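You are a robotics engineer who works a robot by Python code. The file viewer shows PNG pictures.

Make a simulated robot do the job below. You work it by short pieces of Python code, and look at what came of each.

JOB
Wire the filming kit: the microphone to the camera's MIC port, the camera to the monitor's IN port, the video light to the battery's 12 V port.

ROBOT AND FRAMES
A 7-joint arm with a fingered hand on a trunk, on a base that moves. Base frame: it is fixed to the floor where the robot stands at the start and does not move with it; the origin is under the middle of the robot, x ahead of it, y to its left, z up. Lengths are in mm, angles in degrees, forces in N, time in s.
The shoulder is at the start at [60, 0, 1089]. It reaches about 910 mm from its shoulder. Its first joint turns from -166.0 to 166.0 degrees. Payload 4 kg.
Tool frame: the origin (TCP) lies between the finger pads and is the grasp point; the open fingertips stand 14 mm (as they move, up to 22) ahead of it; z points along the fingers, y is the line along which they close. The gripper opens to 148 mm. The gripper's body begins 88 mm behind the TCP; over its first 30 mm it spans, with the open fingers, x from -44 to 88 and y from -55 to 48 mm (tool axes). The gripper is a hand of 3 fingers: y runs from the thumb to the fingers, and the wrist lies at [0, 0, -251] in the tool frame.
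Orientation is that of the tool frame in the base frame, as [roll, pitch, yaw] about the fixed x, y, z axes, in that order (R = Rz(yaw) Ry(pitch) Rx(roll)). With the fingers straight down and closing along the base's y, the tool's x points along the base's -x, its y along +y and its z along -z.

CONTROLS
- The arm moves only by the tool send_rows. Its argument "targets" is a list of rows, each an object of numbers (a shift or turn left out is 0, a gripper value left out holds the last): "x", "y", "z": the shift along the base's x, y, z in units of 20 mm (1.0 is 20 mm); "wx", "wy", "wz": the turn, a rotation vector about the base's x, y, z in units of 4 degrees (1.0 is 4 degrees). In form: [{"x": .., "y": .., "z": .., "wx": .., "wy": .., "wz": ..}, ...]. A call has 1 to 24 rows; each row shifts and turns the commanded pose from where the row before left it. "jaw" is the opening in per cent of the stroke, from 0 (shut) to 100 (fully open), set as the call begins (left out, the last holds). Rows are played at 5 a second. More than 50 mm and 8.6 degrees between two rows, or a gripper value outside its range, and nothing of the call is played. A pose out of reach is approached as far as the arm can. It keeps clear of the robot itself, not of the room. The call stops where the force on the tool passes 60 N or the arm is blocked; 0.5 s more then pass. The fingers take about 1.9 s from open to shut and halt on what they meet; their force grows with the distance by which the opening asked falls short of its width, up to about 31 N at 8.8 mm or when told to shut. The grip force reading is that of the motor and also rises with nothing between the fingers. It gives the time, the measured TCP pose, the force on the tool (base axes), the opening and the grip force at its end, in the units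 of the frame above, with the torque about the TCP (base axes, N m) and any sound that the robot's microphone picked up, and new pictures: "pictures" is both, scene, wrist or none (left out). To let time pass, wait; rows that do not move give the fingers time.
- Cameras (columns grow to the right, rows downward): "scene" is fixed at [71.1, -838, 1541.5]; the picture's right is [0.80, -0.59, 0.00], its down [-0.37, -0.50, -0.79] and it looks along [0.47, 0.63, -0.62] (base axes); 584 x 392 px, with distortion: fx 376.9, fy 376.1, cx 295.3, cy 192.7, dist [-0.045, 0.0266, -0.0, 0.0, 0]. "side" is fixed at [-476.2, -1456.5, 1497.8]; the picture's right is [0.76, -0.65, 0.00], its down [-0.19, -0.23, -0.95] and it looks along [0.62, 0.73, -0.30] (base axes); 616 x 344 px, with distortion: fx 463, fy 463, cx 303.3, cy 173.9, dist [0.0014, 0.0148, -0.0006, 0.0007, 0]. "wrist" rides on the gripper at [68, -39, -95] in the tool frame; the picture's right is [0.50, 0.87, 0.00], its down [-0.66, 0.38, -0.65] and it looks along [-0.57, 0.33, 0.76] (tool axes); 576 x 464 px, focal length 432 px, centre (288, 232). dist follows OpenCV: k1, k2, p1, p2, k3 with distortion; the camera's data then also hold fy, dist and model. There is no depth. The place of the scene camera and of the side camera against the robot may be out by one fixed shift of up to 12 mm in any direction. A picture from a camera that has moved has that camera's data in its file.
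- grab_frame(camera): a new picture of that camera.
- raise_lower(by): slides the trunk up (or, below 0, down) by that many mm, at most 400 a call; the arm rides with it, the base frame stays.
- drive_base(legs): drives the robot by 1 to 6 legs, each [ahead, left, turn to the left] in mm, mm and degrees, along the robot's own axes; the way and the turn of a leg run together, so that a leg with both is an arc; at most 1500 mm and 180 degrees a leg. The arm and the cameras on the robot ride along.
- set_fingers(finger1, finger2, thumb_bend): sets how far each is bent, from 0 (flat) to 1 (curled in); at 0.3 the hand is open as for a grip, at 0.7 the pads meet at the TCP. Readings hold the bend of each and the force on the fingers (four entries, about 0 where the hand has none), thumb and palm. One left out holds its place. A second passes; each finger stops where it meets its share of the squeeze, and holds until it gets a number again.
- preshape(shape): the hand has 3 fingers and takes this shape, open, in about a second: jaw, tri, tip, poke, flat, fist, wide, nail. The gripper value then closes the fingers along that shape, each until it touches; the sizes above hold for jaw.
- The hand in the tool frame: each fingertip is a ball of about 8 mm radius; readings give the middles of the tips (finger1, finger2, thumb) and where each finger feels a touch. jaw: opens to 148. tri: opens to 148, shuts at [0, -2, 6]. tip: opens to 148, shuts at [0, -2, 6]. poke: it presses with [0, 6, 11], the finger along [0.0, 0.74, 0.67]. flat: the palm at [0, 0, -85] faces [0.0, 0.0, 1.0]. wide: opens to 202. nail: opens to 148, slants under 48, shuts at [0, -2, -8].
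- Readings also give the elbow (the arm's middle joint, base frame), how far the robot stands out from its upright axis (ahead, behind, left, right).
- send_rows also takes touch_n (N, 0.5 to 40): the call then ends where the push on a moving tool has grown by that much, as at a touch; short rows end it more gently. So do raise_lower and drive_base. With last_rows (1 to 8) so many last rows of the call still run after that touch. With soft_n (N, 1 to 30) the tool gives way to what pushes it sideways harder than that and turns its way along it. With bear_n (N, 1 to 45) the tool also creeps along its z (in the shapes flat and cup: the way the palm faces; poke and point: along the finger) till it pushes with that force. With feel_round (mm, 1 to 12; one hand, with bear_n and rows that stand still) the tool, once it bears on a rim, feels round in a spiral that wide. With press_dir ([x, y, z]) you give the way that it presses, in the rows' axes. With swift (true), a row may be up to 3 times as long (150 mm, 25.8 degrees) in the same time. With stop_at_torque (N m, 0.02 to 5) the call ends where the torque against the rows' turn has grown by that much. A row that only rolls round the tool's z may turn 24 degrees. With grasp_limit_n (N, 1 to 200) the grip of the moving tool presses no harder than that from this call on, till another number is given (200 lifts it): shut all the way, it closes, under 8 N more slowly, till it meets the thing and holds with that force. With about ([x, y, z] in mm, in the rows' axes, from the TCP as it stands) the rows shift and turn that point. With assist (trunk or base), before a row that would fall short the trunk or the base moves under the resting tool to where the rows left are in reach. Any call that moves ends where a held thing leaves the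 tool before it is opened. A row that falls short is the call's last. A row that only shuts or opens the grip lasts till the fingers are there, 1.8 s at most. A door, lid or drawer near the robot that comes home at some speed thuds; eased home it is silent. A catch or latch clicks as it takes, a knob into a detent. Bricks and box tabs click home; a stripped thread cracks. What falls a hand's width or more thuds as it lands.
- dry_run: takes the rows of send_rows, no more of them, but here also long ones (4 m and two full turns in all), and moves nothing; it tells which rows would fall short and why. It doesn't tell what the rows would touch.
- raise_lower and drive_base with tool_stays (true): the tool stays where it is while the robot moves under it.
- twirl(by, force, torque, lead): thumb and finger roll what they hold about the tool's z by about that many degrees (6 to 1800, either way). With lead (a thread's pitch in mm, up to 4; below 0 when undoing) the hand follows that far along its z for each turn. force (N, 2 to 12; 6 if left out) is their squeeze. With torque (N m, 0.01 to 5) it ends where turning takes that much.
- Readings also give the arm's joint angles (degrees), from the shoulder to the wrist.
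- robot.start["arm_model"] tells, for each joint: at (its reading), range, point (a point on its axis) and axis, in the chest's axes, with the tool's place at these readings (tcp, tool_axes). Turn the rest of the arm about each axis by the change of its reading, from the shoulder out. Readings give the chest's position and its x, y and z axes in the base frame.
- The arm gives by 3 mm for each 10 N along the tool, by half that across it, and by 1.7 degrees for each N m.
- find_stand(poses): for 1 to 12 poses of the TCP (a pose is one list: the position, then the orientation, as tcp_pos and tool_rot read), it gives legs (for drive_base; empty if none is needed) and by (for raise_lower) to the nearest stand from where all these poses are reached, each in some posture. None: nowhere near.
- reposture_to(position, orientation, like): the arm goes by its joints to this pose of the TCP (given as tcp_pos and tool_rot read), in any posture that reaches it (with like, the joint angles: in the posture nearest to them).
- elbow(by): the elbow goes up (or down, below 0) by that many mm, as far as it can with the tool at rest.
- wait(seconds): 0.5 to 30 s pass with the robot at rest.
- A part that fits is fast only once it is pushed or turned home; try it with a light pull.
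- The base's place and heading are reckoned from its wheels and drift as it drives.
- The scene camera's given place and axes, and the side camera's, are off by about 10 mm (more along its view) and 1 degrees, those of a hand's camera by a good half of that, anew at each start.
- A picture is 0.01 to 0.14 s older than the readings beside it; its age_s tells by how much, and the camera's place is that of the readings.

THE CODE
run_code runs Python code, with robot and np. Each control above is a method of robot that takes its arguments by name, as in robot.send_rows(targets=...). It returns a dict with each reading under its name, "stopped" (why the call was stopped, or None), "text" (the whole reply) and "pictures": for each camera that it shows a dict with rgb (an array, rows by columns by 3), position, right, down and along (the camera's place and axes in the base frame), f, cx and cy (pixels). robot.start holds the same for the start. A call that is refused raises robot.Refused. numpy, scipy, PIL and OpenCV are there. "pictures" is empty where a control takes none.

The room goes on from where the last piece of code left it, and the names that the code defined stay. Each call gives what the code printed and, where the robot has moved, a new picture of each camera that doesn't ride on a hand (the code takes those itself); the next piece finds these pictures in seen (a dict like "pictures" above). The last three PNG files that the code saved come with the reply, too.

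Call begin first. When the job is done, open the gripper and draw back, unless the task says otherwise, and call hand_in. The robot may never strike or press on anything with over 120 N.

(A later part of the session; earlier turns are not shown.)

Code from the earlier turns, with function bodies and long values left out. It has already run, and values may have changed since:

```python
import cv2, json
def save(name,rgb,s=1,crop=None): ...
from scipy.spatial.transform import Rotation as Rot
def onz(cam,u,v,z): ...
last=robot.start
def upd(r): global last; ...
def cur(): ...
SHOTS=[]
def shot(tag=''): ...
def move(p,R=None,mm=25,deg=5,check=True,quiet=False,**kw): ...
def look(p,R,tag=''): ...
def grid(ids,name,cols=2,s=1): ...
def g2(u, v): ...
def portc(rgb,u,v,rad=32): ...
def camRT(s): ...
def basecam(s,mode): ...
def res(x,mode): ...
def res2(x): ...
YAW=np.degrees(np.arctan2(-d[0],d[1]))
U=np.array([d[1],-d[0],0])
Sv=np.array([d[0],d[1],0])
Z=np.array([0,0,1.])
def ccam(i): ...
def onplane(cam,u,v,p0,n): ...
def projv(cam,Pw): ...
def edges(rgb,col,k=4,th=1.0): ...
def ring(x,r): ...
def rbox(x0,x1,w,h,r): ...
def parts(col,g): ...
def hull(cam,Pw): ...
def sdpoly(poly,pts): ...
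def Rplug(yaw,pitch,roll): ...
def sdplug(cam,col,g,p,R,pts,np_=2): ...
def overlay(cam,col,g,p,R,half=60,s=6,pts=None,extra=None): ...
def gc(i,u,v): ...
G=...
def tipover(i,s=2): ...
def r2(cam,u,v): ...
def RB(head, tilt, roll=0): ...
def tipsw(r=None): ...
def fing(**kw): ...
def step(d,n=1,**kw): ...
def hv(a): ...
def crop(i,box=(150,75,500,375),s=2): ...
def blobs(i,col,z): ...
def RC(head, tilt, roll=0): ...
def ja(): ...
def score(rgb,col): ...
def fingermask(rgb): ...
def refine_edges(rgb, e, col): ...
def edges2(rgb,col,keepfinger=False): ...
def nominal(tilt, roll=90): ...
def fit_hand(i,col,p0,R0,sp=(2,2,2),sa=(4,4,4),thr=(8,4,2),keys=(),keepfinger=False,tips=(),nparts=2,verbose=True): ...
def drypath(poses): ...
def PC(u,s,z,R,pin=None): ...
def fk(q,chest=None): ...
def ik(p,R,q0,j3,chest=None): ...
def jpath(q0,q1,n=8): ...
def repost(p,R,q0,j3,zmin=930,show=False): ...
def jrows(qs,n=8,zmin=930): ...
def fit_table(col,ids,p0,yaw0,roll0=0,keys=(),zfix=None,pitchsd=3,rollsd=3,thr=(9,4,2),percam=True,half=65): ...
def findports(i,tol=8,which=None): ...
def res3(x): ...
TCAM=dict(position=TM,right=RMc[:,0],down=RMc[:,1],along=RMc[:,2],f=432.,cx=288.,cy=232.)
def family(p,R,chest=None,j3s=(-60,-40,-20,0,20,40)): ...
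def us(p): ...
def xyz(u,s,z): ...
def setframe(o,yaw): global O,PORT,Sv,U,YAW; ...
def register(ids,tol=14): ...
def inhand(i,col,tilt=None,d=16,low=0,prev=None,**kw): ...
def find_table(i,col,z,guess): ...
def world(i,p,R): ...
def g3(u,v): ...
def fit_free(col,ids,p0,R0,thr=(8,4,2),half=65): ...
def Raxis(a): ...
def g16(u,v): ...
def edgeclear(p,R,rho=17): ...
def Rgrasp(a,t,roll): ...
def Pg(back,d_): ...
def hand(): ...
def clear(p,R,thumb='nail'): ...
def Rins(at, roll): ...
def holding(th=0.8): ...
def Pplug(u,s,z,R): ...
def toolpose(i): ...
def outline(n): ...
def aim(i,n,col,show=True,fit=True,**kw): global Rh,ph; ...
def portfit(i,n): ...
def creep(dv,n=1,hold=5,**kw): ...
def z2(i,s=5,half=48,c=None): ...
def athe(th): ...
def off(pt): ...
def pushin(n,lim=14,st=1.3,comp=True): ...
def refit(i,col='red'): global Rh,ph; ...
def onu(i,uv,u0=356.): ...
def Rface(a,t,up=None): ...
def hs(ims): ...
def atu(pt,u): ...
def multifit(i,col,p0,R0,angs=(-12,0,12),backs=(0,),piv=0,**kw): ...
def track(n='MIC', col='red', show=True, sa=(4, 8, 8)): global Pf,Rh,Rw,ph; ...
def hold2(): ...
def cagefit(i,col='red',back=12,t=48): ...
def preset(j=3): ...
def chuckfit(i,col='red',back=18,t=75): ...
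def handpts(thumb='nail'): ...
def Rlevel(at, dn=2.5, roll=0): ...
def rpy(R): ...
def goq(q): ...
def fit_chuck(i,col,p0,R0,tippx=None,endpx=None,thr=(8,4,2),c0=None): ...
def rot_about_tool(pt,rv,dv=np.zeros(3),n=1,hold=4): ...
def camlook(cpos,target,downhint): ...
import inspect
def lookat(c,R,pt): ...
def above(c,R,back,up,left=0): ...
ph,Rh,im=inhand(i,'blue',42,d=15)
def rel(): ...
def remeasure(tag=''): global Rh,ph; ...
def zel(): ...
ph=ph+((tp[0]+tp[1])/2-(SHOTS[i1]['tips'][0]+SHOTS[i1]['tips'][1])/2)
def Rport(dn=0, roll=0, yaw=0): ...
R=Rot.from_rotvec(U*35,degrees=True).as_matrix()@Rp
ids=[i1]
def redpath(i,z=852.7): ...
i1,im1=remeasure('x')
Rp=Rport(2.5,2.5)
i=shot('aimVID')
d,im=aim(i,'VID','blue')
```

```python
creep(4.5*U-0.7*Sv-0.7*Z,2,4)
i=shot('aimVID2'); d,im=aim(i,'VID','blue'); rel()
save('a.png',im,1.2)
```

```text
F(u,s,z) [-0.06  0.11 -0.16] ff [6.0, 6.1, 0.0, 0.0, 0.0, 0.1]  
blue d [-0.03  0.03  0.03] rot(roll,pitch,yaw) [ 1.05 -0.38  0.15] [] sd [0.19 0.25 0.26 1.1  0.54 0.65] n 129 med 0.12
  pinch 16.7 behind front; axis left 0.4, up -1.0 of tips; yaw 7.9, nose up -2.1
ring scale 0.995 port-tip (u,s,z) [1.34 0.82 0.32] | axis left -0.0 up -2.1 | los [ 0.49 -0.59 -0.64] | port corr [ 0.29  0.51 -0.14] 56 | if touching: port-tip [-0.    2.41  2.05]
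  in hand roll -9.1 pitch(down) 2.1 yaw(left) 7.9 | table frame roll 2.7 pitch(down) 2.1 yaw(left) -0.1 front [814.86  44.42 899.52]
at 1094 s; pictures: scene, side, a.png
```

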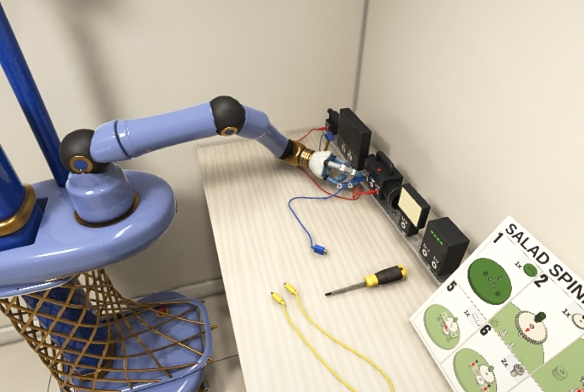

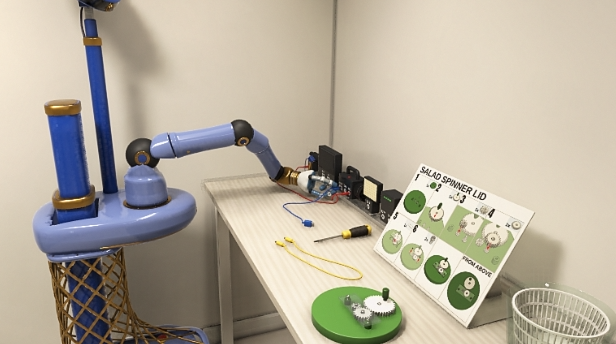

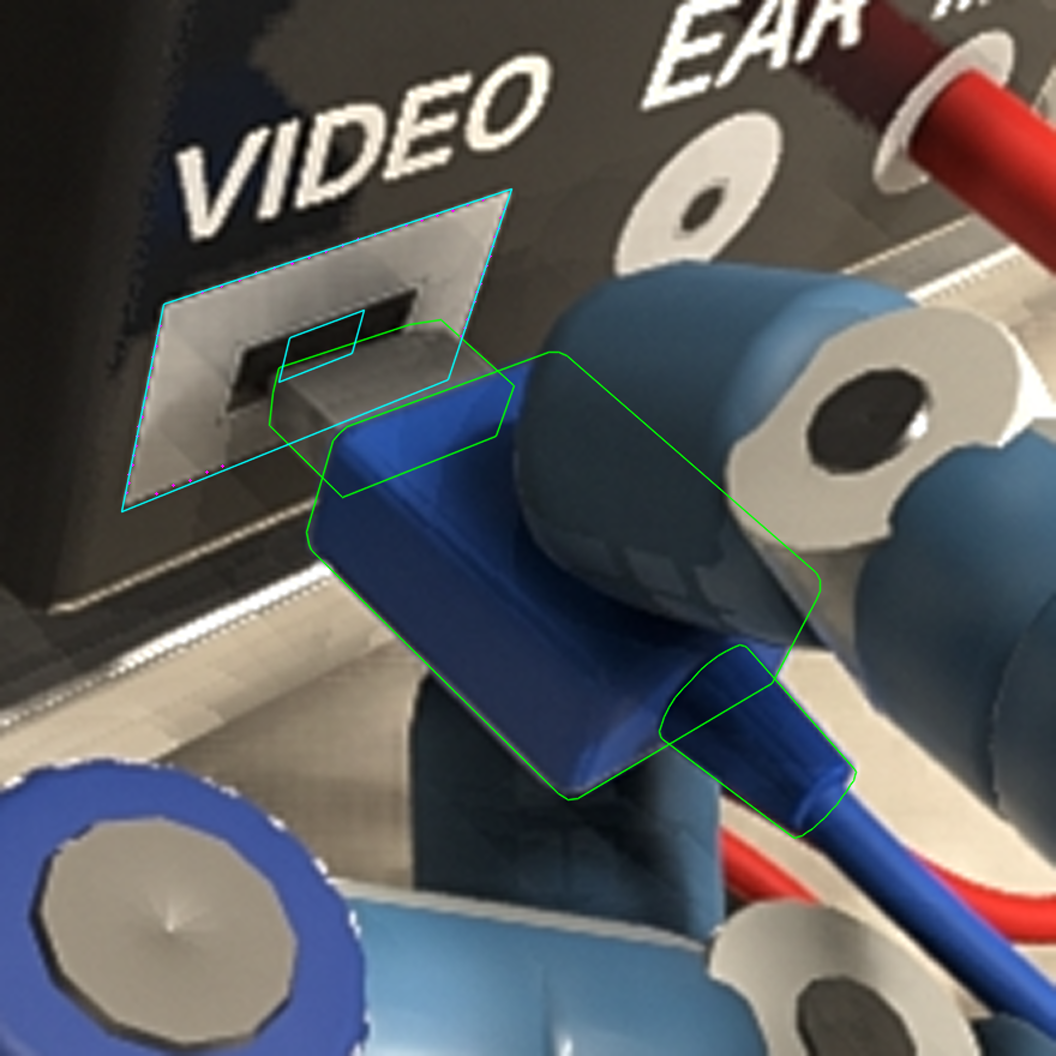

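```python
creep(1.3*U+0.7*Sv+0.3*Z,1,4)
r=pushin(4,lim=4.5,st=1.2)
i=shot('inVID'); d,im=aim(i,'VID','blue'); rel(); hand()
save('a.png',im,1.2)
```

```text
F(u,s,z) [-0.03  0.07  0.02] ff [6.0, 6.1, 0.0, 0.1, 0.0, 0.0]  
F(u,s,z) [-1.27  0.25  0.25] ff [6.1, 5.9, 0.1, 0.0, 0.0, 0.1]  
F(u,s,z) [-2.88  0.29  0.1 ] ff [6.2, 6.2, 0.0, 0.0, 0.0, 0.0]  
F(u,s,z) [-3.66  0.4   0.43] ff [6.5, 6.3, 0.0, 0.1, 0.1, 0.1]  
F(u,s,z) [-4.06  0.53  0.65] ff [6.6, 6.5, 0.0, 0.1, 0.1, 0.1]  
blue d [-1.01 -0.23  0.31] rot(roll,pitch,yaw) [-0.54  0.29  1.38] [] sd [0.2  0.28 0.27 1.15 0.5  0.6 ] n 133 med 0.15
  pinch 16.1 behind front; axis left 0.5, up -0.6 of tips; yaw 8.4, nose up -0.7
ring scale 1.000 port-tip (u,s,z) [-1.37 -0.68 -1.28] | axis left 1.4 up -2.3 | los [ 0.49 -0.59 -0.64] | port corr [-0.12  0.13 -0.06] 53 | if touching: port-tip [-0.   -2.34 -3.07]
  in hand roll -9.6 pitch(down) 0.7 yaw(left) 8.4 | table frame roll 2.1 pitch(down) 2.3 yaw(left) 1.4 front [817.09  45.28 901.05]
tips [[8.9, -1.2, 5.6], [-13.8, 4.9, 6.4], [-0.2, 27.9, -40.1]] ff [6.6, 6.5, 0.0, 0.1, 0.1, 0.1] touch [[2.2, 0.4, 6.9], [-7.8, 2.9, 6.3], None]
at 1100 s; pictures: scene, side, a.png
```

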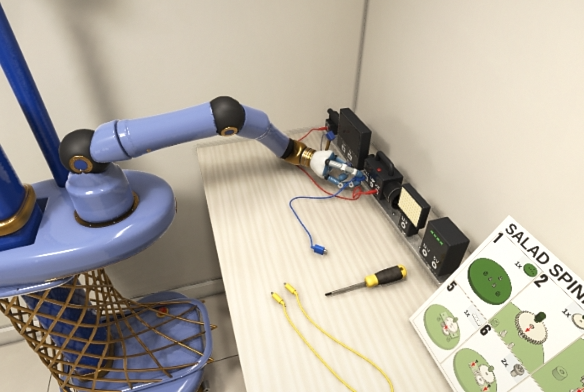

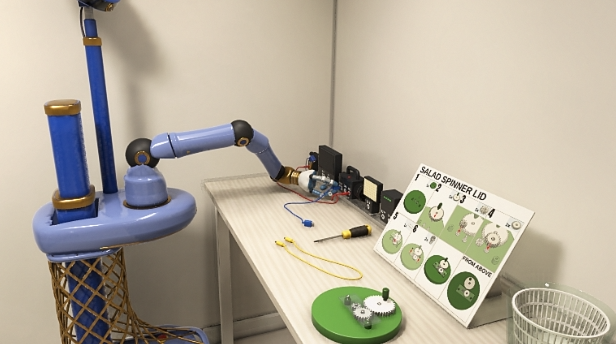

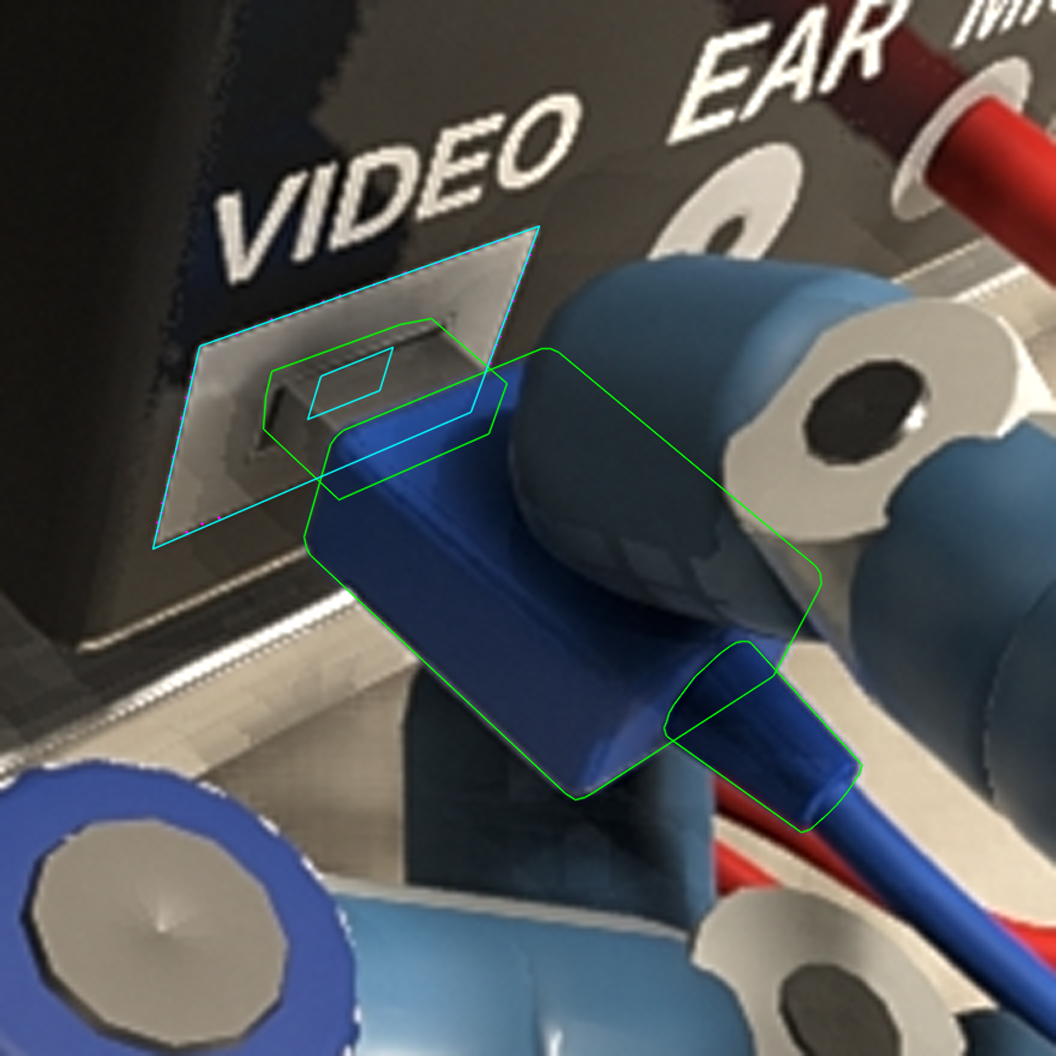

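```python
a=SHOTS[i]['cam']['rgb']; b=SHOTS[i-1]['cam']['rgb']
c=projv(TCAM,ph+Rh[:,0]*9)[0].astype(int)
f=lambda a:cv2.resize(np.clip(a[c[1]-40:c[1]+40,c[0]-45:c[0]+45].astype(float)*1.4,0,255).astype(np.uint8),None,fx=10,fy=10,interpolation=cv2.INTER_CUBIC)
save('a.png',hs([f(b),f(a)]))
```

```text
at 1100 s; pictures: a.png
```

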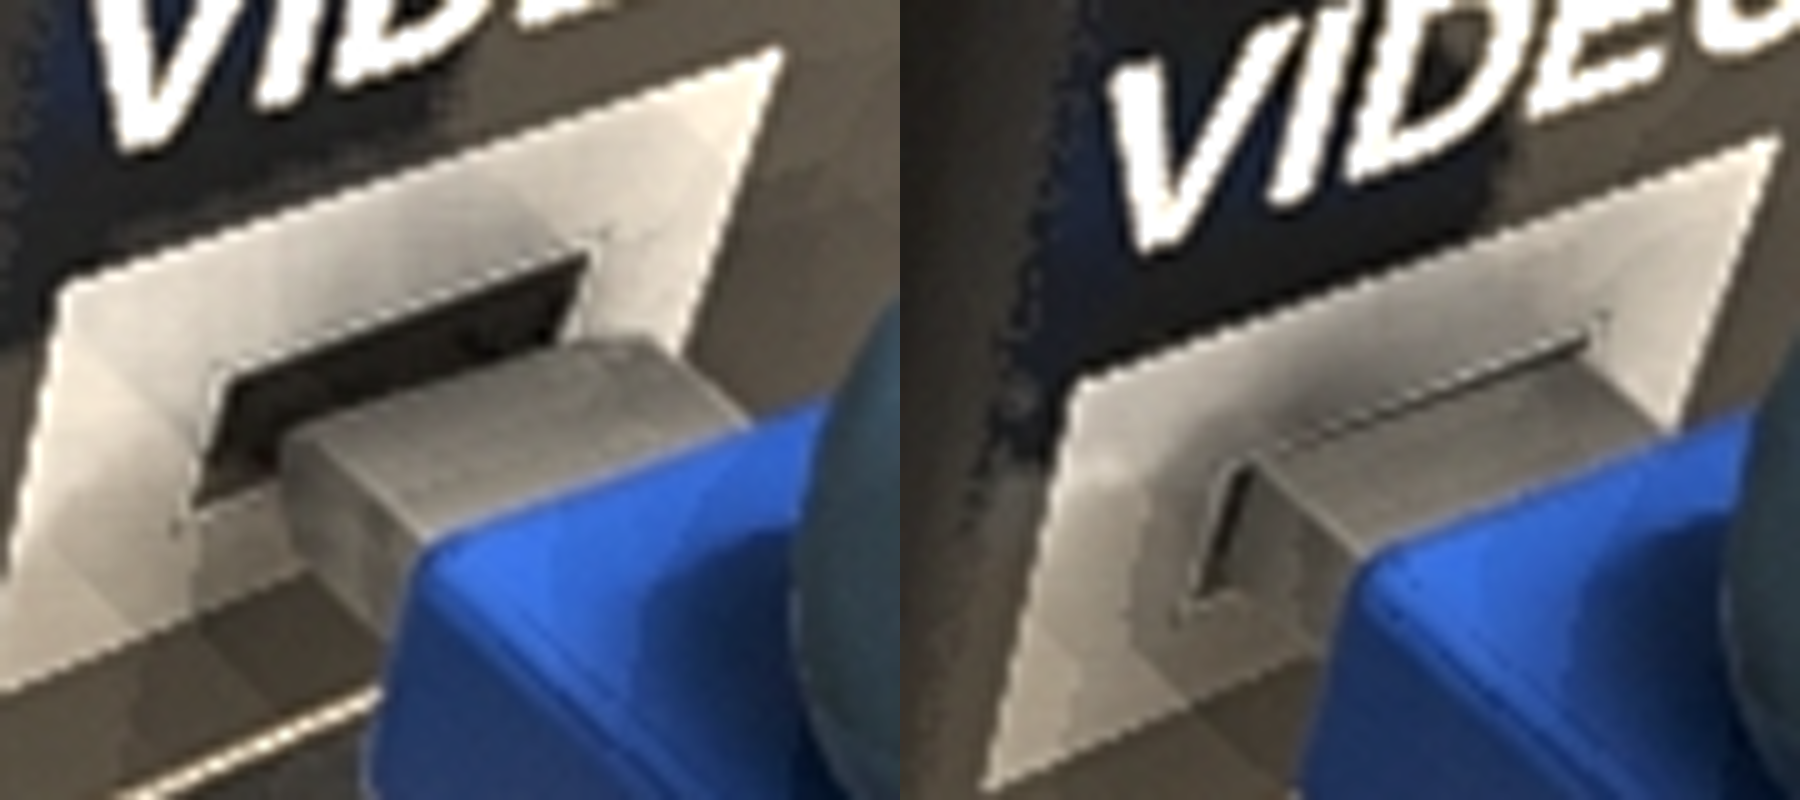

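```python
r=pushin(3,lim=8,st=1.2)
i=shot('inVID2'); d,im=aim(i,'VID','blue'); rel(); hand()
save('a.png',im,1.2)
```

```text
F(u,s,z) [-5.38  0.79  0.07] ff [6.7, 6.8, 0.0, 0.0, 0.0, 0.0]  
F(u,s,z) [-1.55 -0.07  1.36] ff [5.0, 3.4, 0.0, 0.0, 0.0, 0.1]  
F(u,s,z) [-4.03 -0.22  1.59] ff [5.3, 3.6, 0.1, 0.0, 0.1, 0.0]  
blue d [-3.28  0.47 -1.57] rot(roll,pitch,yaw) [-3.05 -5.32  2.3 ] [] sd [0.26 0.46 0.53 1.71 0.87 0.69] n 118 med 0.14
  pinch 15.9 behind front; axis left -0.8, up 0.8 of tips; yaw 3.6, nose up 2.5
ring scale 0.991 port-tip (u,s,z) [-2.27 -0.79 -0.98] | axis left 3.6 up 3.0 | los [ 0.47 -0.6  -0.65] | port corr [-0.56 -0.11 -0.23] 54 | if touching: port-tip [-0.   -3.66 -4.12]
  in hand roll -12.6 pitch(down) -2.5 yaw(left) 3.6 | table frame roll -1.1 pitch(down) -3.0 yaw(left) 3.6 front [817.18  44.54 899.74]
tips [[3.6, -1.1, 5.9], [-16.0, 12.7, 4.5], [-0.2, 27.9, -40.1]] ff [5.3, 3.6, 0.1, 0.0, 0.1, 0.0] touch [[-1.1, 0.4, 7.9], [-10.2, 11.6, 4.3], None]
at 1104 s; pictures: scene, side, a.png
```

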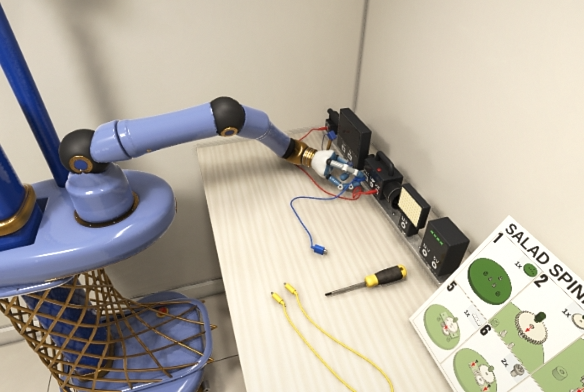

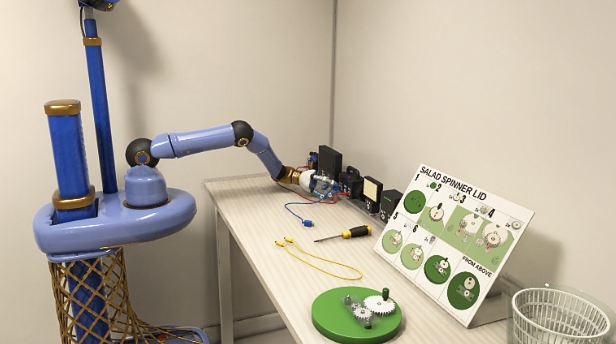

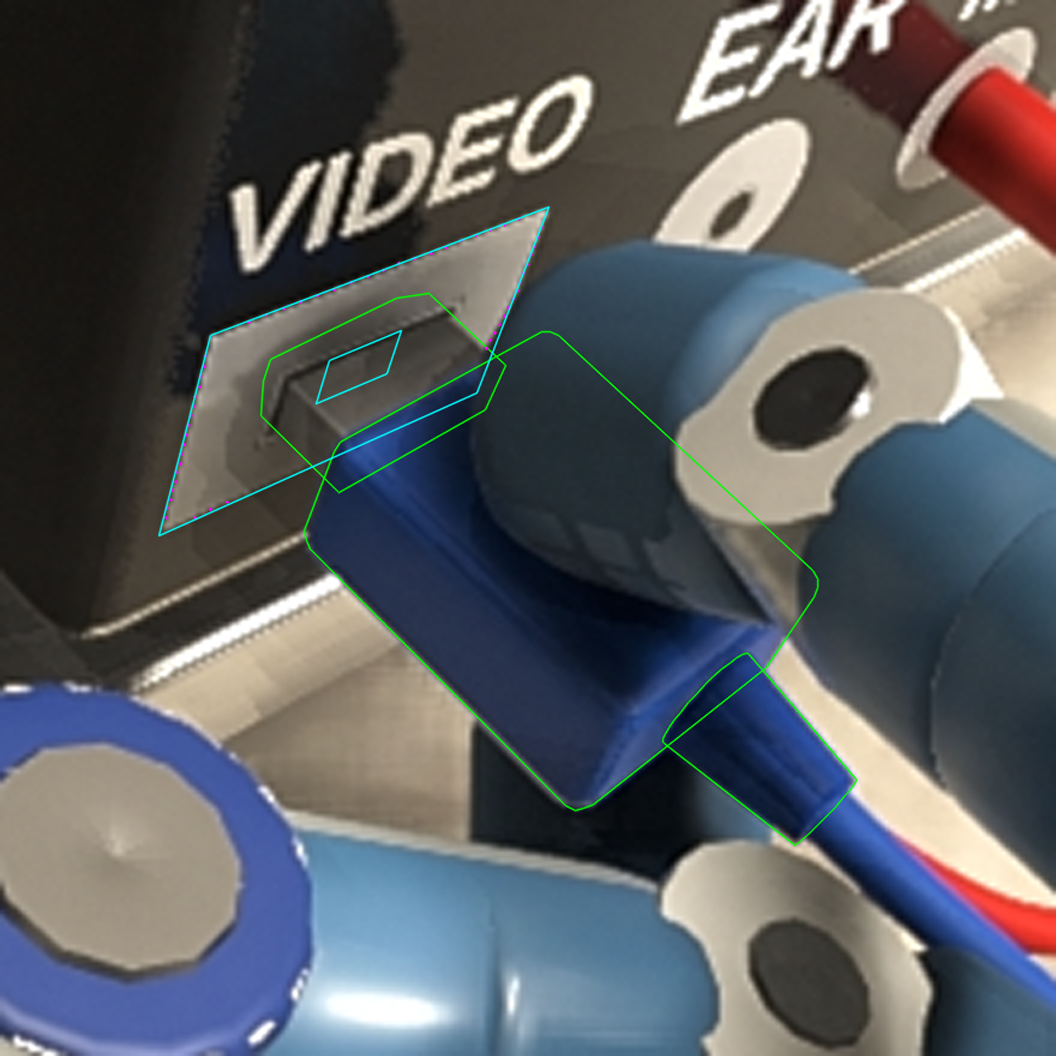

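```python
def contacts():
    for k in range(2):
        t=np.array(last['fingertips'][k]); c=last['touch'][k] if last.get('touch') else None
        print('f%d tip in plug frame'%(k+1),Rh.T@(t-ph),'touch',None if c is None else Rh.T@(np.array(c)-ph))
upd(robot.wait(seconds=0.5)); contacts(); print(last['bend'],last['finger forces'],np.array([U,Sv,Z])@last['mean force'],last['ft_torque'],last['grip_force']); print(clear(*cur(),'curl')); ja()
save('a.png',SHOTS[i]['cam']['rgb'],2)
```

```text
f1 tip in plug frame [-10.77   0.96   9.78] touch [-10.78  -1.24   4.06]
f2 tip in plug frame [-21.06  -2.19 -11.69] touch [-21.38  -2.9   -5.81]
[0.71, 0.64, 1.0] [5.2, 3.3, 0.0, 0.1, 0.0, 0.0] [-3.86 -0.8   1.46] [-0.02, -0.03, -0.01] 4.0
face 10 f0 tip, table -3 f1 kn, wall 180 wrist
J [5.8, 76.0, 33.7, 73.6, -136.6, 86.4, -122.8] elbow [ 428.37   84.09 1137.65]
at 1104 s; pictures: scene, side, a.png
```

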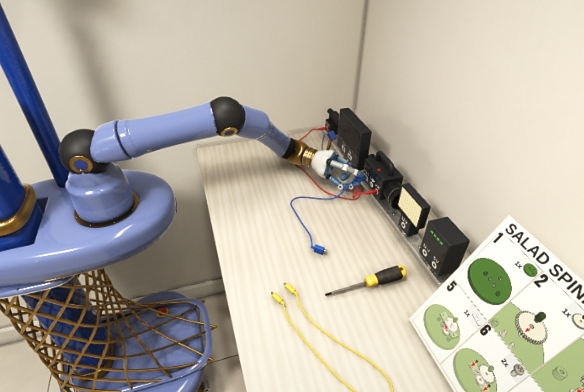

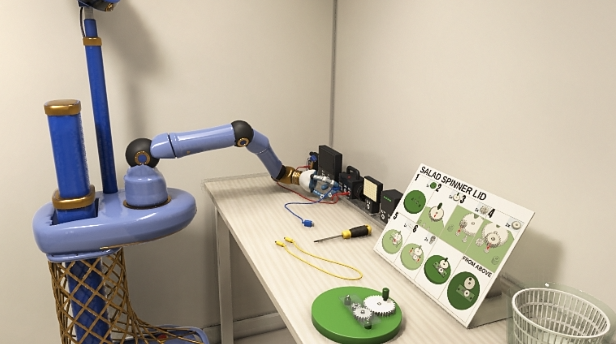

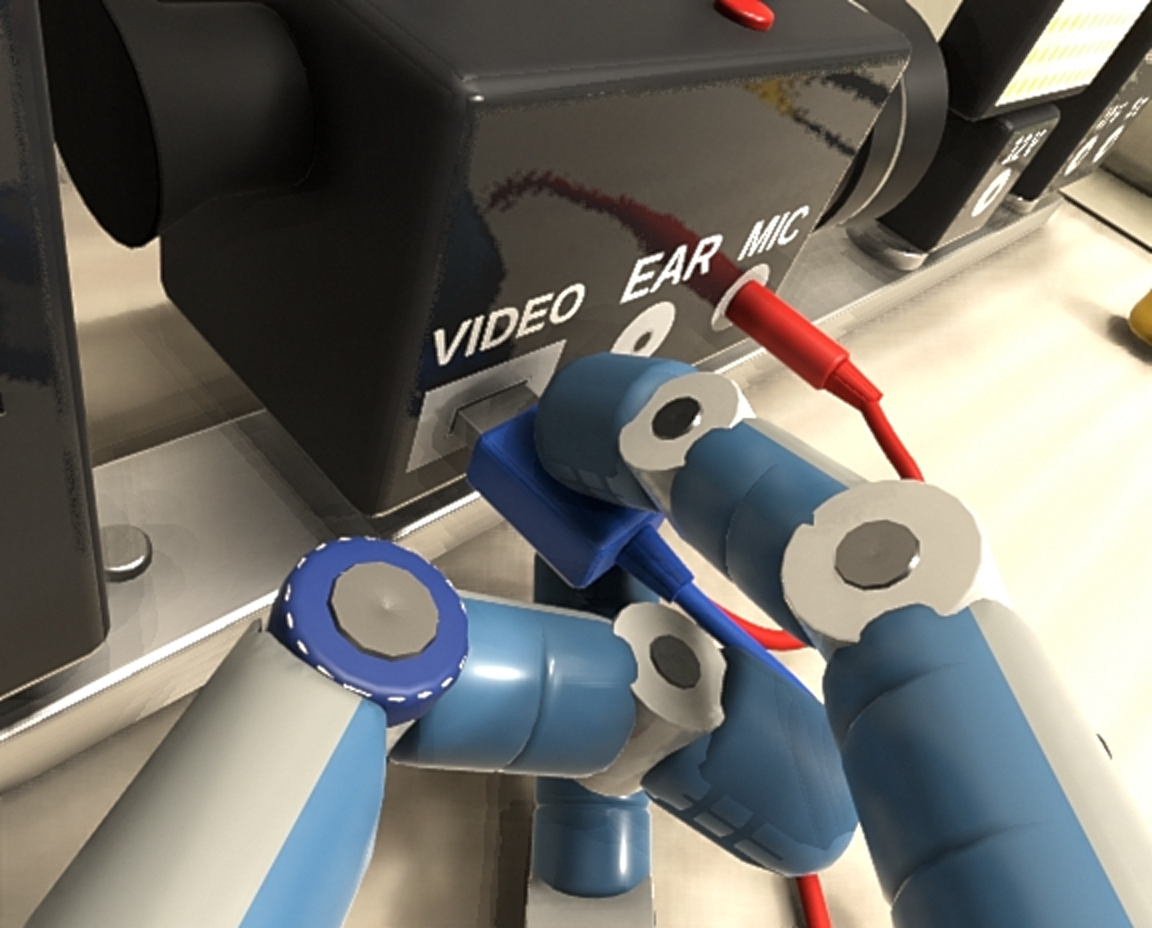

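```python
creep(-2*U+0.5*Z,1,3); hand()
creep(-2*U,1,3); hand()
creep(-3*U,2,3); hand()
creep(-8*U+3*Z,3,3); hand()
i1,im1=remeasure('out'); contacts()
save('a.png',im1)
```

```text
F(u,s,z) [-0.59 -0.32  0.92] ff [4.3, 3.4, 0.1, 0.0, 0.0, 0.1]  
tips [[3.6, -1.1, 5.9], [-16.5, 11.9, 3.9], [-0.2, 27.9, -40.1]] ff [4.3, 3.4, 0.1, 0.0, 0.0, 0.1] touch [[-1.1, 1.4, 7.3], [-10.1, 11.1, 4.5], None]
F(u,s,z) [2.18 0.   0.99] ff [3.9, 2.8, 0.0, 0.0, 0.0, 0.0]  
tips [[4.2, -2.0, 5.4], [-15.5, 11.7, 3.8], [-0.2, 27.9, -40.1]] ff [3.9, 2.8, 0.0, 0.0, 0.0, 0.0] touch [[-0.9, -0.8, 5.9], [-10.9, 10.8, 4.2], None]
F(u,s,z) [-0.38 -0.2  -0.37] ff [2.9, 2.9, 0.0, 0.0, 0.0, 0.0]  
tips [[1.8, -2.7, 4.3], [-14.8, 13.5, 4.5], [-0.2, 27.9, -40.1]] ff [2.9, 2.9, 0.0, 0.0, 0.0, 0.0] touch [[-3.1, -0.3, 5.0], [-10.7, 8.6, 3.8], None]
F(u,s,z) [ 0.17  0.13 -0.09] ff [2.9, 3.0, 0.0, 0.0, 0.0, 0.0]  
tips [[1.8, -2.7, 4.3], [-14.8, 13.5, 4.5], [-0.2, 27.9, -40.1]] ff [2.9, 3.0, 0.0, 0.0, 0.0, 0.0] touch [[-3.5, 0.5, 5.2], [-10.1, 9.4, 4.4], None]
blue d [  2.17   0.92 -11.16] rot(roll,pitch,yaw) [ 2.86  7.28 14.17] [] sd [0.23 0.48 0.6  2.19 0.99 0.9 ] n 125 med 0.31
  pinch 18.9 behind front; axis left 6.8, up -5.7 of tips; yaw 13.8, nose up 14.9
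  in hand roll -11.2 pitch(down) -14.9 yaw(left) 13.8 | table frame roll 2.1 pitch(down) 4.2 yaw(left) 17.7 front [805.86  46.93 891.28]
f1 tip in plug frame [-13.83   6.85  17.75] touch [-15.01   5.39  11.78]
f2 tip in plug frame [-24.02   2.06  -2.53] touch [-21.58   3.25   3.08]
at 1108 s; pictures: scene, side, a.png
```

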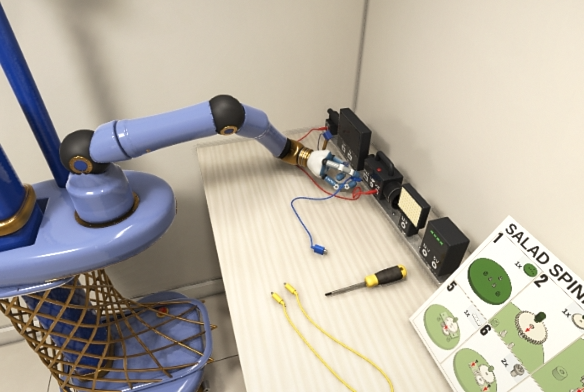

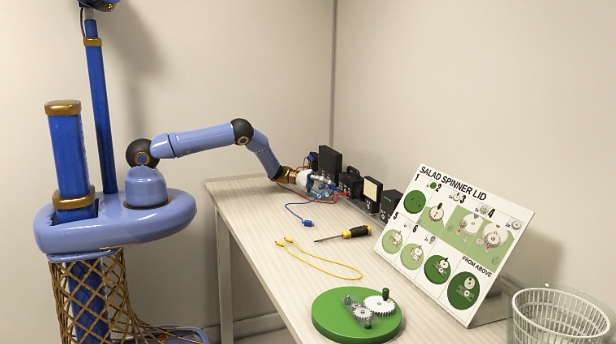

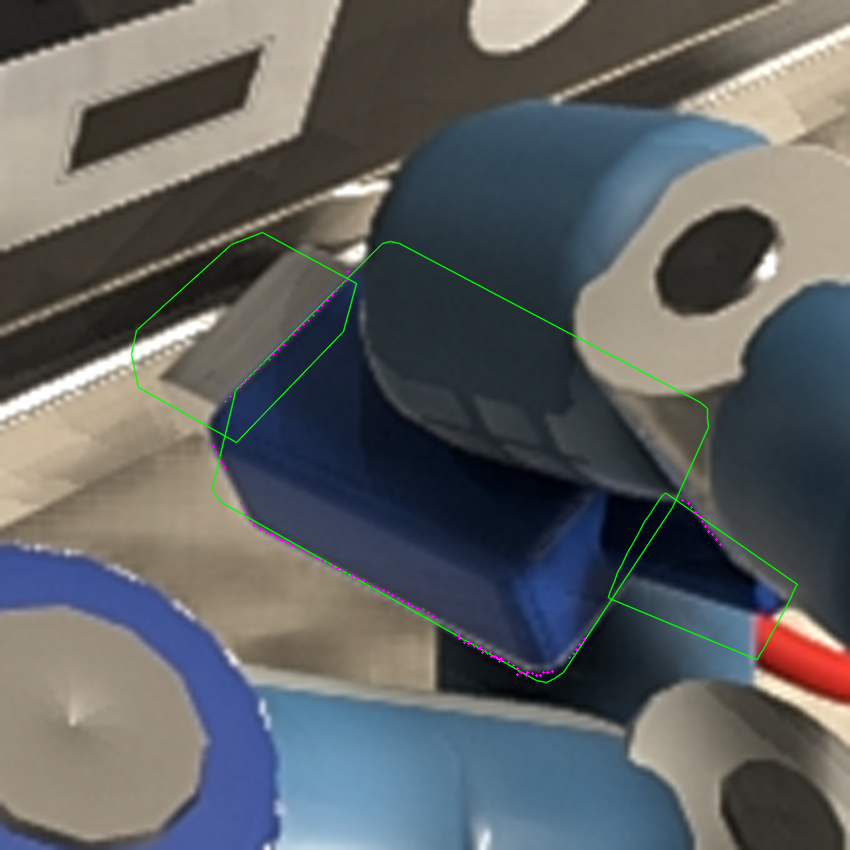

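```python
p,R=cur()
move(p-U*40+Z*20,R,mm=12); hand()
best=None
i=shot('turned'); tp=SHOTS[i]['tips']; m=(tp[0]+tp[1])/2
import itertools
res=[]
for az in(-45,-30,30,45):
  for tt in(30,45):
    R0=Rot.from_euler('z',az,degrees=True).as_matrix()@nominal(tt,90); p0=m+R0[:,0]*15
    try:
        a,b,im=fit_hand(i,'blue',p0,R0,sp=(1.5,2,2),sa=(10,10,10),thr=(16,9,4,2),verbose=False)
    except Exception as e: continue
    cam=dict(TCAM,rgb=SHOTS[i]['cam']['rgb']); E=edges2(cam['rgb'],'blue'); n=(np.abs(sdplug(cam,'blue',G['blue'],a,b,E))<0.8).sum()
    res.append((n,az,tt,a,b,im))
res.sort(key=lambda r:-r[0]); print([r[:3] for r in res]); ph,Rh,im=res[0][3:]; rel(); contacts()
save('a.png',im)
```

```text
t 1109.5 p [723.1, -193.0, 929.7] rot [-110.9, -76.8, -134.6] F [0.4, -0.4, -0.2] T [-0.03, -0.01, 0.03] w 39.2 g 3.2 stop None
tips [[1.0, -4.7, 4.2], [-14.8, 13.5, 4.5], [-0.2, 27.9, -40.1]] ff [2.9, 3.1, 0.1, 0.1, 0.1, 0.0] touch [[-3.1, -0.4, 4.9], [-10.1, 9.3, 4.1], None]
[(np.int64(99), -45, 45), (np.int64(99), -30, 45), (np.int64(98), -45, 30), (np.int64(93), -30, 30), (np.int64(62), 30, 30), (np.int64(59), 30, 45), (np.int64(58), 45, 45), (np.int64(30), 45, 30)]
  in hand roll -33.2 pitch(down) 4.3 yaw(left) 29.7 | table frame roll -22.3 pitch(down) 23.9 yaw(left) 2.1 front [763.08  46.64 914.55]
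f1 tip in plug frame [-15.52  -1.33  11.8 ] touch [-15.61  -1.5    5.82]
f2 tip in plug frame [-18.34  -0.78 -12.13] touch [-18.42  -1.19  -5.83]
at 1109 s; pictures: scene, side, a.png
```

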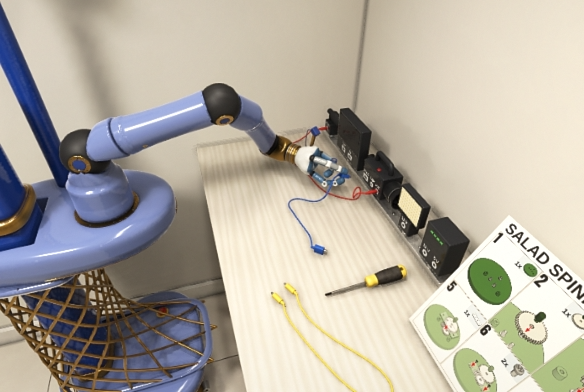

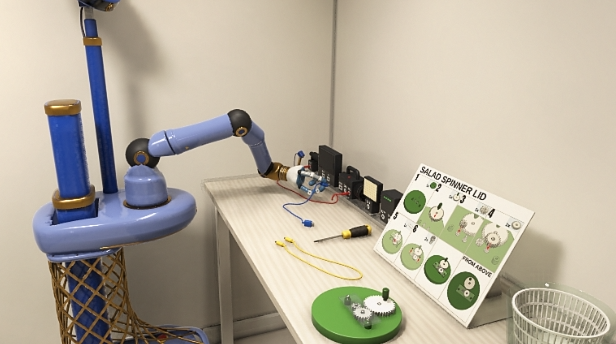

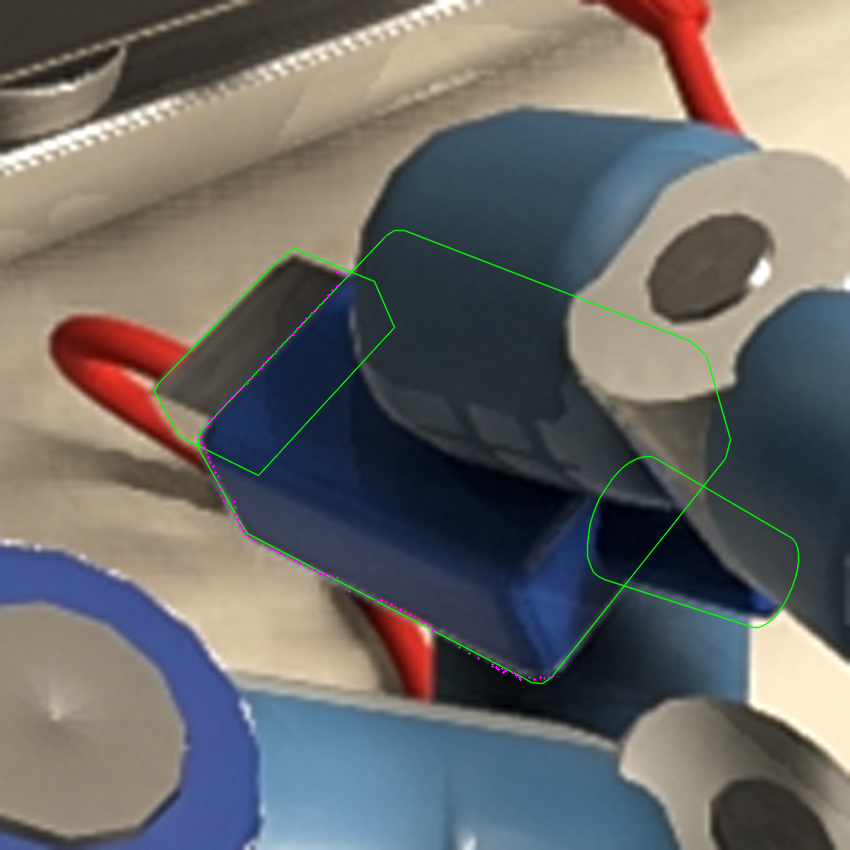

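```python
def lowest(p,R,tips):
    return min((p+R@np.array(t,float))[2]-8.5-850.9 for t in tips)
Rd=Rplug(YAW,0,78)@Rh.T
pd=Pplug(670,-55,863.5,Rd)
print('closed',lowest(pd,Rd,last['fingertips'][:2]),'open',lowest(pd,Rd,[[17.3,10.2,6],[-17.3,10.2,6]]),clear(pd,Rd,'curl'))
for j3 in(40,55): print(ik(pd,Rd,[60,55,55,115,-125,30,-100],j3))
p,R=cur()
Rm=Rot.from_rotvec(0.5*Rot.from_matrix(Rd@R.T).as_rotvec()).as_matrix()@R
move(Pplug(715,0,925,Rm),Rm,mm=15,deg=4); hand()
move(Pplug(670,-55,895,Rd),Rd,mm=15,deg=4); hand(); ja()
i1,im1=remeasure('down')
save('a.png',hs([SHOTS[i1]['cam']['rgb'],im1]),1.3)
```

```text
closed 0.8620343408078952 open -9.728152100142438 face 162 f0 tip, table 0 f1 tip, wall 458 f1 kn
(array([  52.52,   46.18,   40.  ,  114.38, -135.59,   15.67,  -40.69]), np.float64(6.259516987392286e-13))
(array([  63.06,   55.11,   55.  ,  114.37, -122.17,   25.57,  -63.06]), np.float64(7.790815809134449e-13))
t 1112.5 p [659.7, -229.4, 935.5] rot [-130.6, -27.6, -129.4] F [0.1, -0.3, 0.0] T [0.0, -0.02, 0.03] w 39.2 g 3.1 stop None
tips [[1.0, -4.7, 4.2], [-14.2, 13.0, 4.0], [-0.2, 27.9, -40.1]] ff [2.9, 3.1, 0.1, 0.0, 0.1, 0.1] touch [[-2.8, -0.3, 4.7], [-9.9, 9.0, 3.9], None]
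t 1115.5 p [594.5, -267.9, 897.2] rot [-145.5, 20.7, -140.5] F [-0.5, 0.2, -0.3] T [0.0, 0.01, 0.0] w 39.2 g 2.6 stop None
tips [[1.0, -4.7, 4.2], [-14.2, 13.0, 4.0], [-0.2, 27.9, -40.1]] ff [2.8, 2.9, 0.1, 0.0, 0.0, 0.0] touch [[-2.6, -0.5, 5.5], [-10.3, 9.1, 3.5], None]
J [73.4, 68.4, 75.1, 114.3, -112.6, 42.4, -84.0] elbow [ 222.4  -191.57 1199.85]
blue d [-0.89  0.69 -0.18] rot(roll,pitch,yaw) [1.08 2.4  1.73] [] sd [1.15 0.51 1.2  1.09 1.99 0.9 ] n 88 med 0.13
  pinch 16.2 behind front; axis left 0.4, up 1.1 of tips; yaw 32.6, nose up -4.1
  in hand roll -31.9 pitch(down) 4.1 yaw(left) 32.6 | table frame roll 79.4 pitch(down) -1.2 yaw(left) 2.6 front [668.73 -53.98 895.6 ]
at 1115 s; pictures: scene, side, a.png
```

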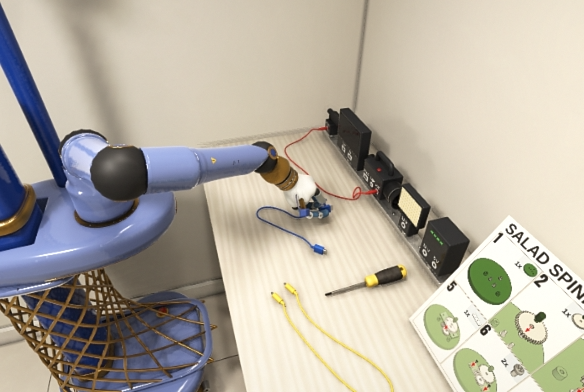

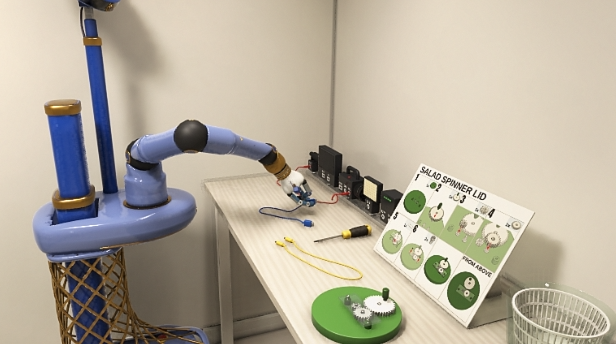

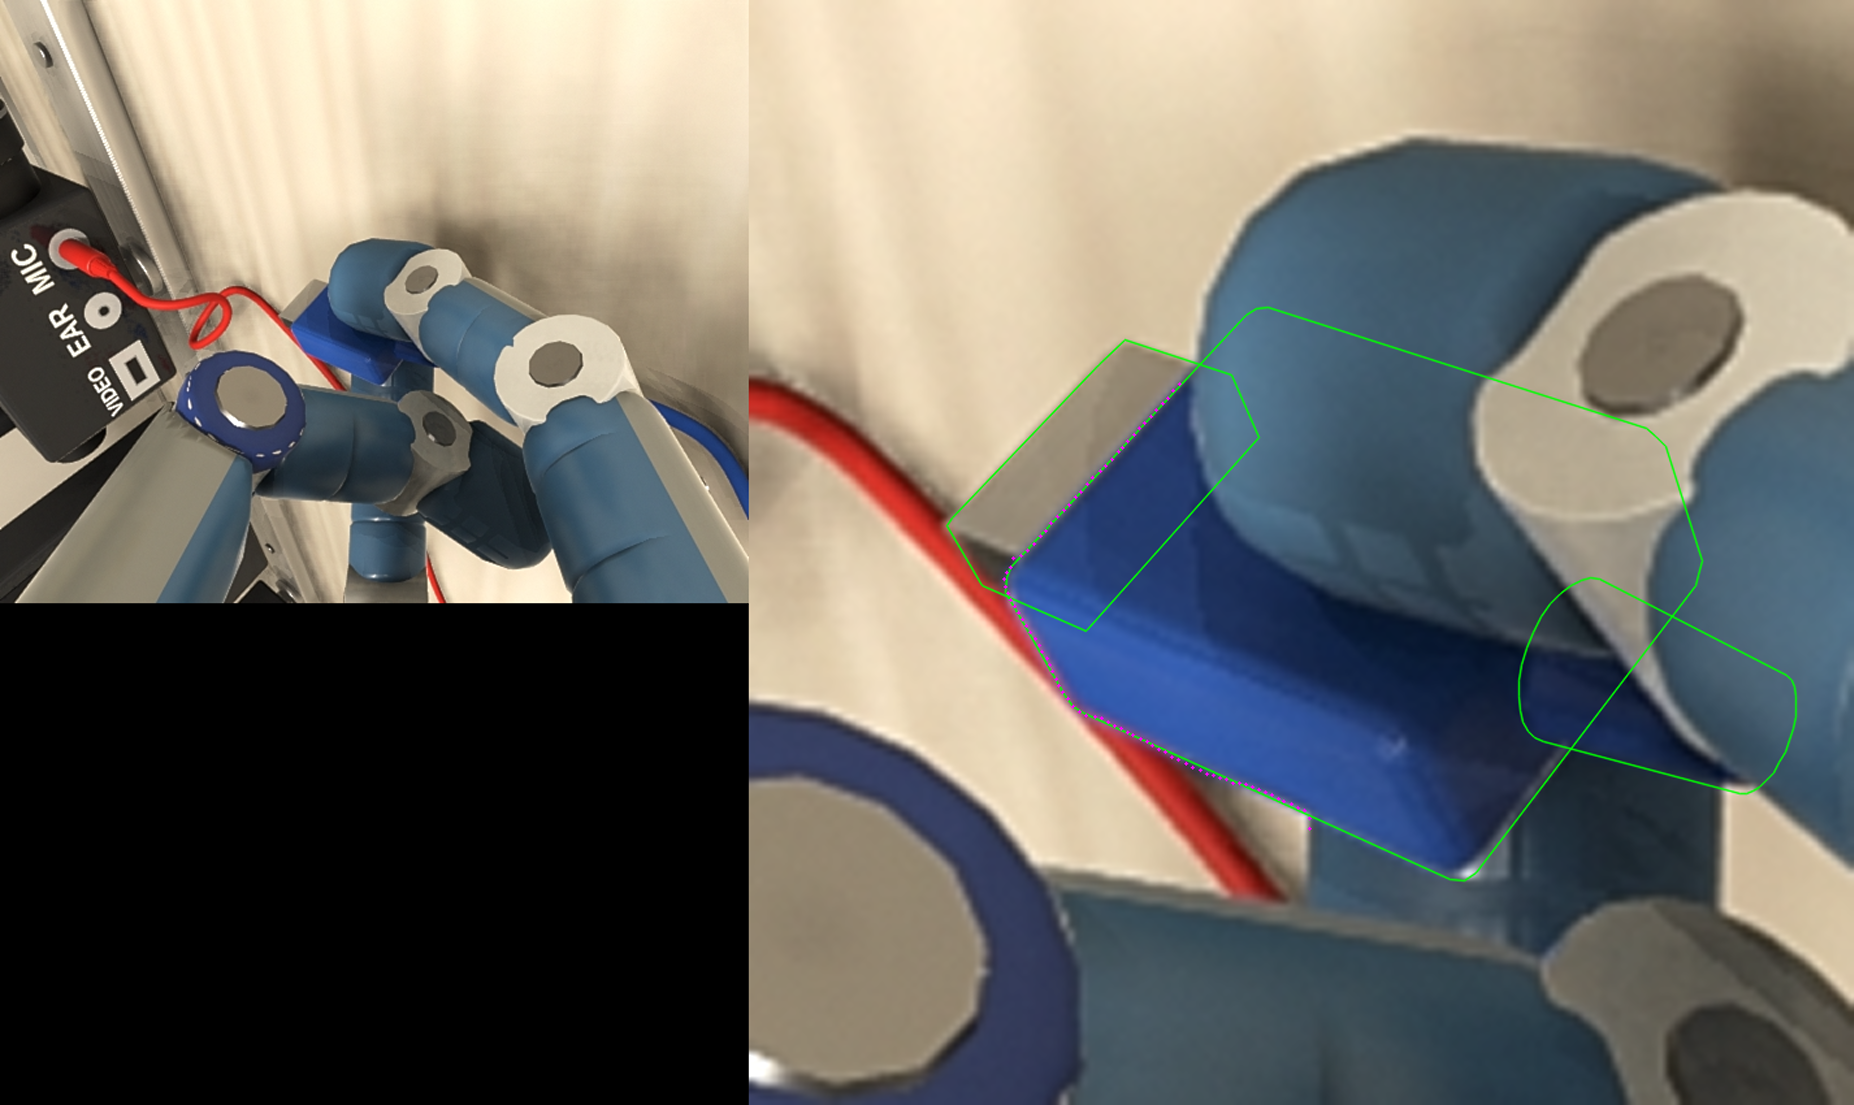

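```python
Rd=Rplug(YAW,0,82)@Rh.T
move(Pplug(668,-55,868,Rd),Rd,mm=8,touch_n=2)
move(Pplug(668,-55,863.5,Rd),Rd,mm=3,touch_n=1.5)
fing(finger2=0.58)
step([0,0,30],3)
fing(finger1=0.6,finger2=0.6)
step([0,0,15],1)
i=shot('released'); save('a.png',SHOTS[i]['cam']['rgb'],2); ja()
```

```text
t 1117.0 p [593.2, -265.9, 869.6] rot [-147.9, 22.0, -143.6] F [-0.8, 0.6, 0.1] T [0.02, -0.01, -0.01] w 39.2 g 3.2 stop None
t 1117.9 p [592.5, -269.7, 863.8] rot [-148.0, 21.9, -144.1] F [-0.6, 0.1, -0.7] T [0.0, 0.0, -0.01] w 39.1 g 2.7 stop None
bend [0.73, 0.57, 1.0] tips [[1.0, -4.7, 4.2], [-28.1, 16.3, 6.9], [-0.2, 27.9, -40.1]] ff [0.0, 0.1, 0.1, 0.0, 0.1, 0.0] g 0.1 F [-0.6, 0.1, -0.6] None
t 1120.2 p [592.7, -269.5, 896.0] rot [-148.0, 21.9, -144.1] F [-0.1, -0.6, 0.5] T [0.0, 0.0, -0.01] w 37.9 g 0.0 stop None
bend [0.6, 0.6, 1.0] tips [[23.0, 12.8, 5.4], [-22.8, 12.9, 5.6], [-0.4, 27.6, -38.1]] ff [0.0, 0.0, 0.0, 0.1, 0.0, 0.1] g 0.0 F [0.1, 0.1, -0.1] None
t 1121.9 p [593.3, -270.5, 911.0] rot [-148.0, 21.9, -144.1] F [0.7, 0.0, -0.3] T [0.03, -0.02, -0.02] w 36.7 g 0.1 stop None
J [73.8, 67.1, 77.1, 113.2, -106.8, 43.6, -84.9] elbow [ 217.85 -194.04 1208.15]
at 1122 s; pictures: scene, side, a.png
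```

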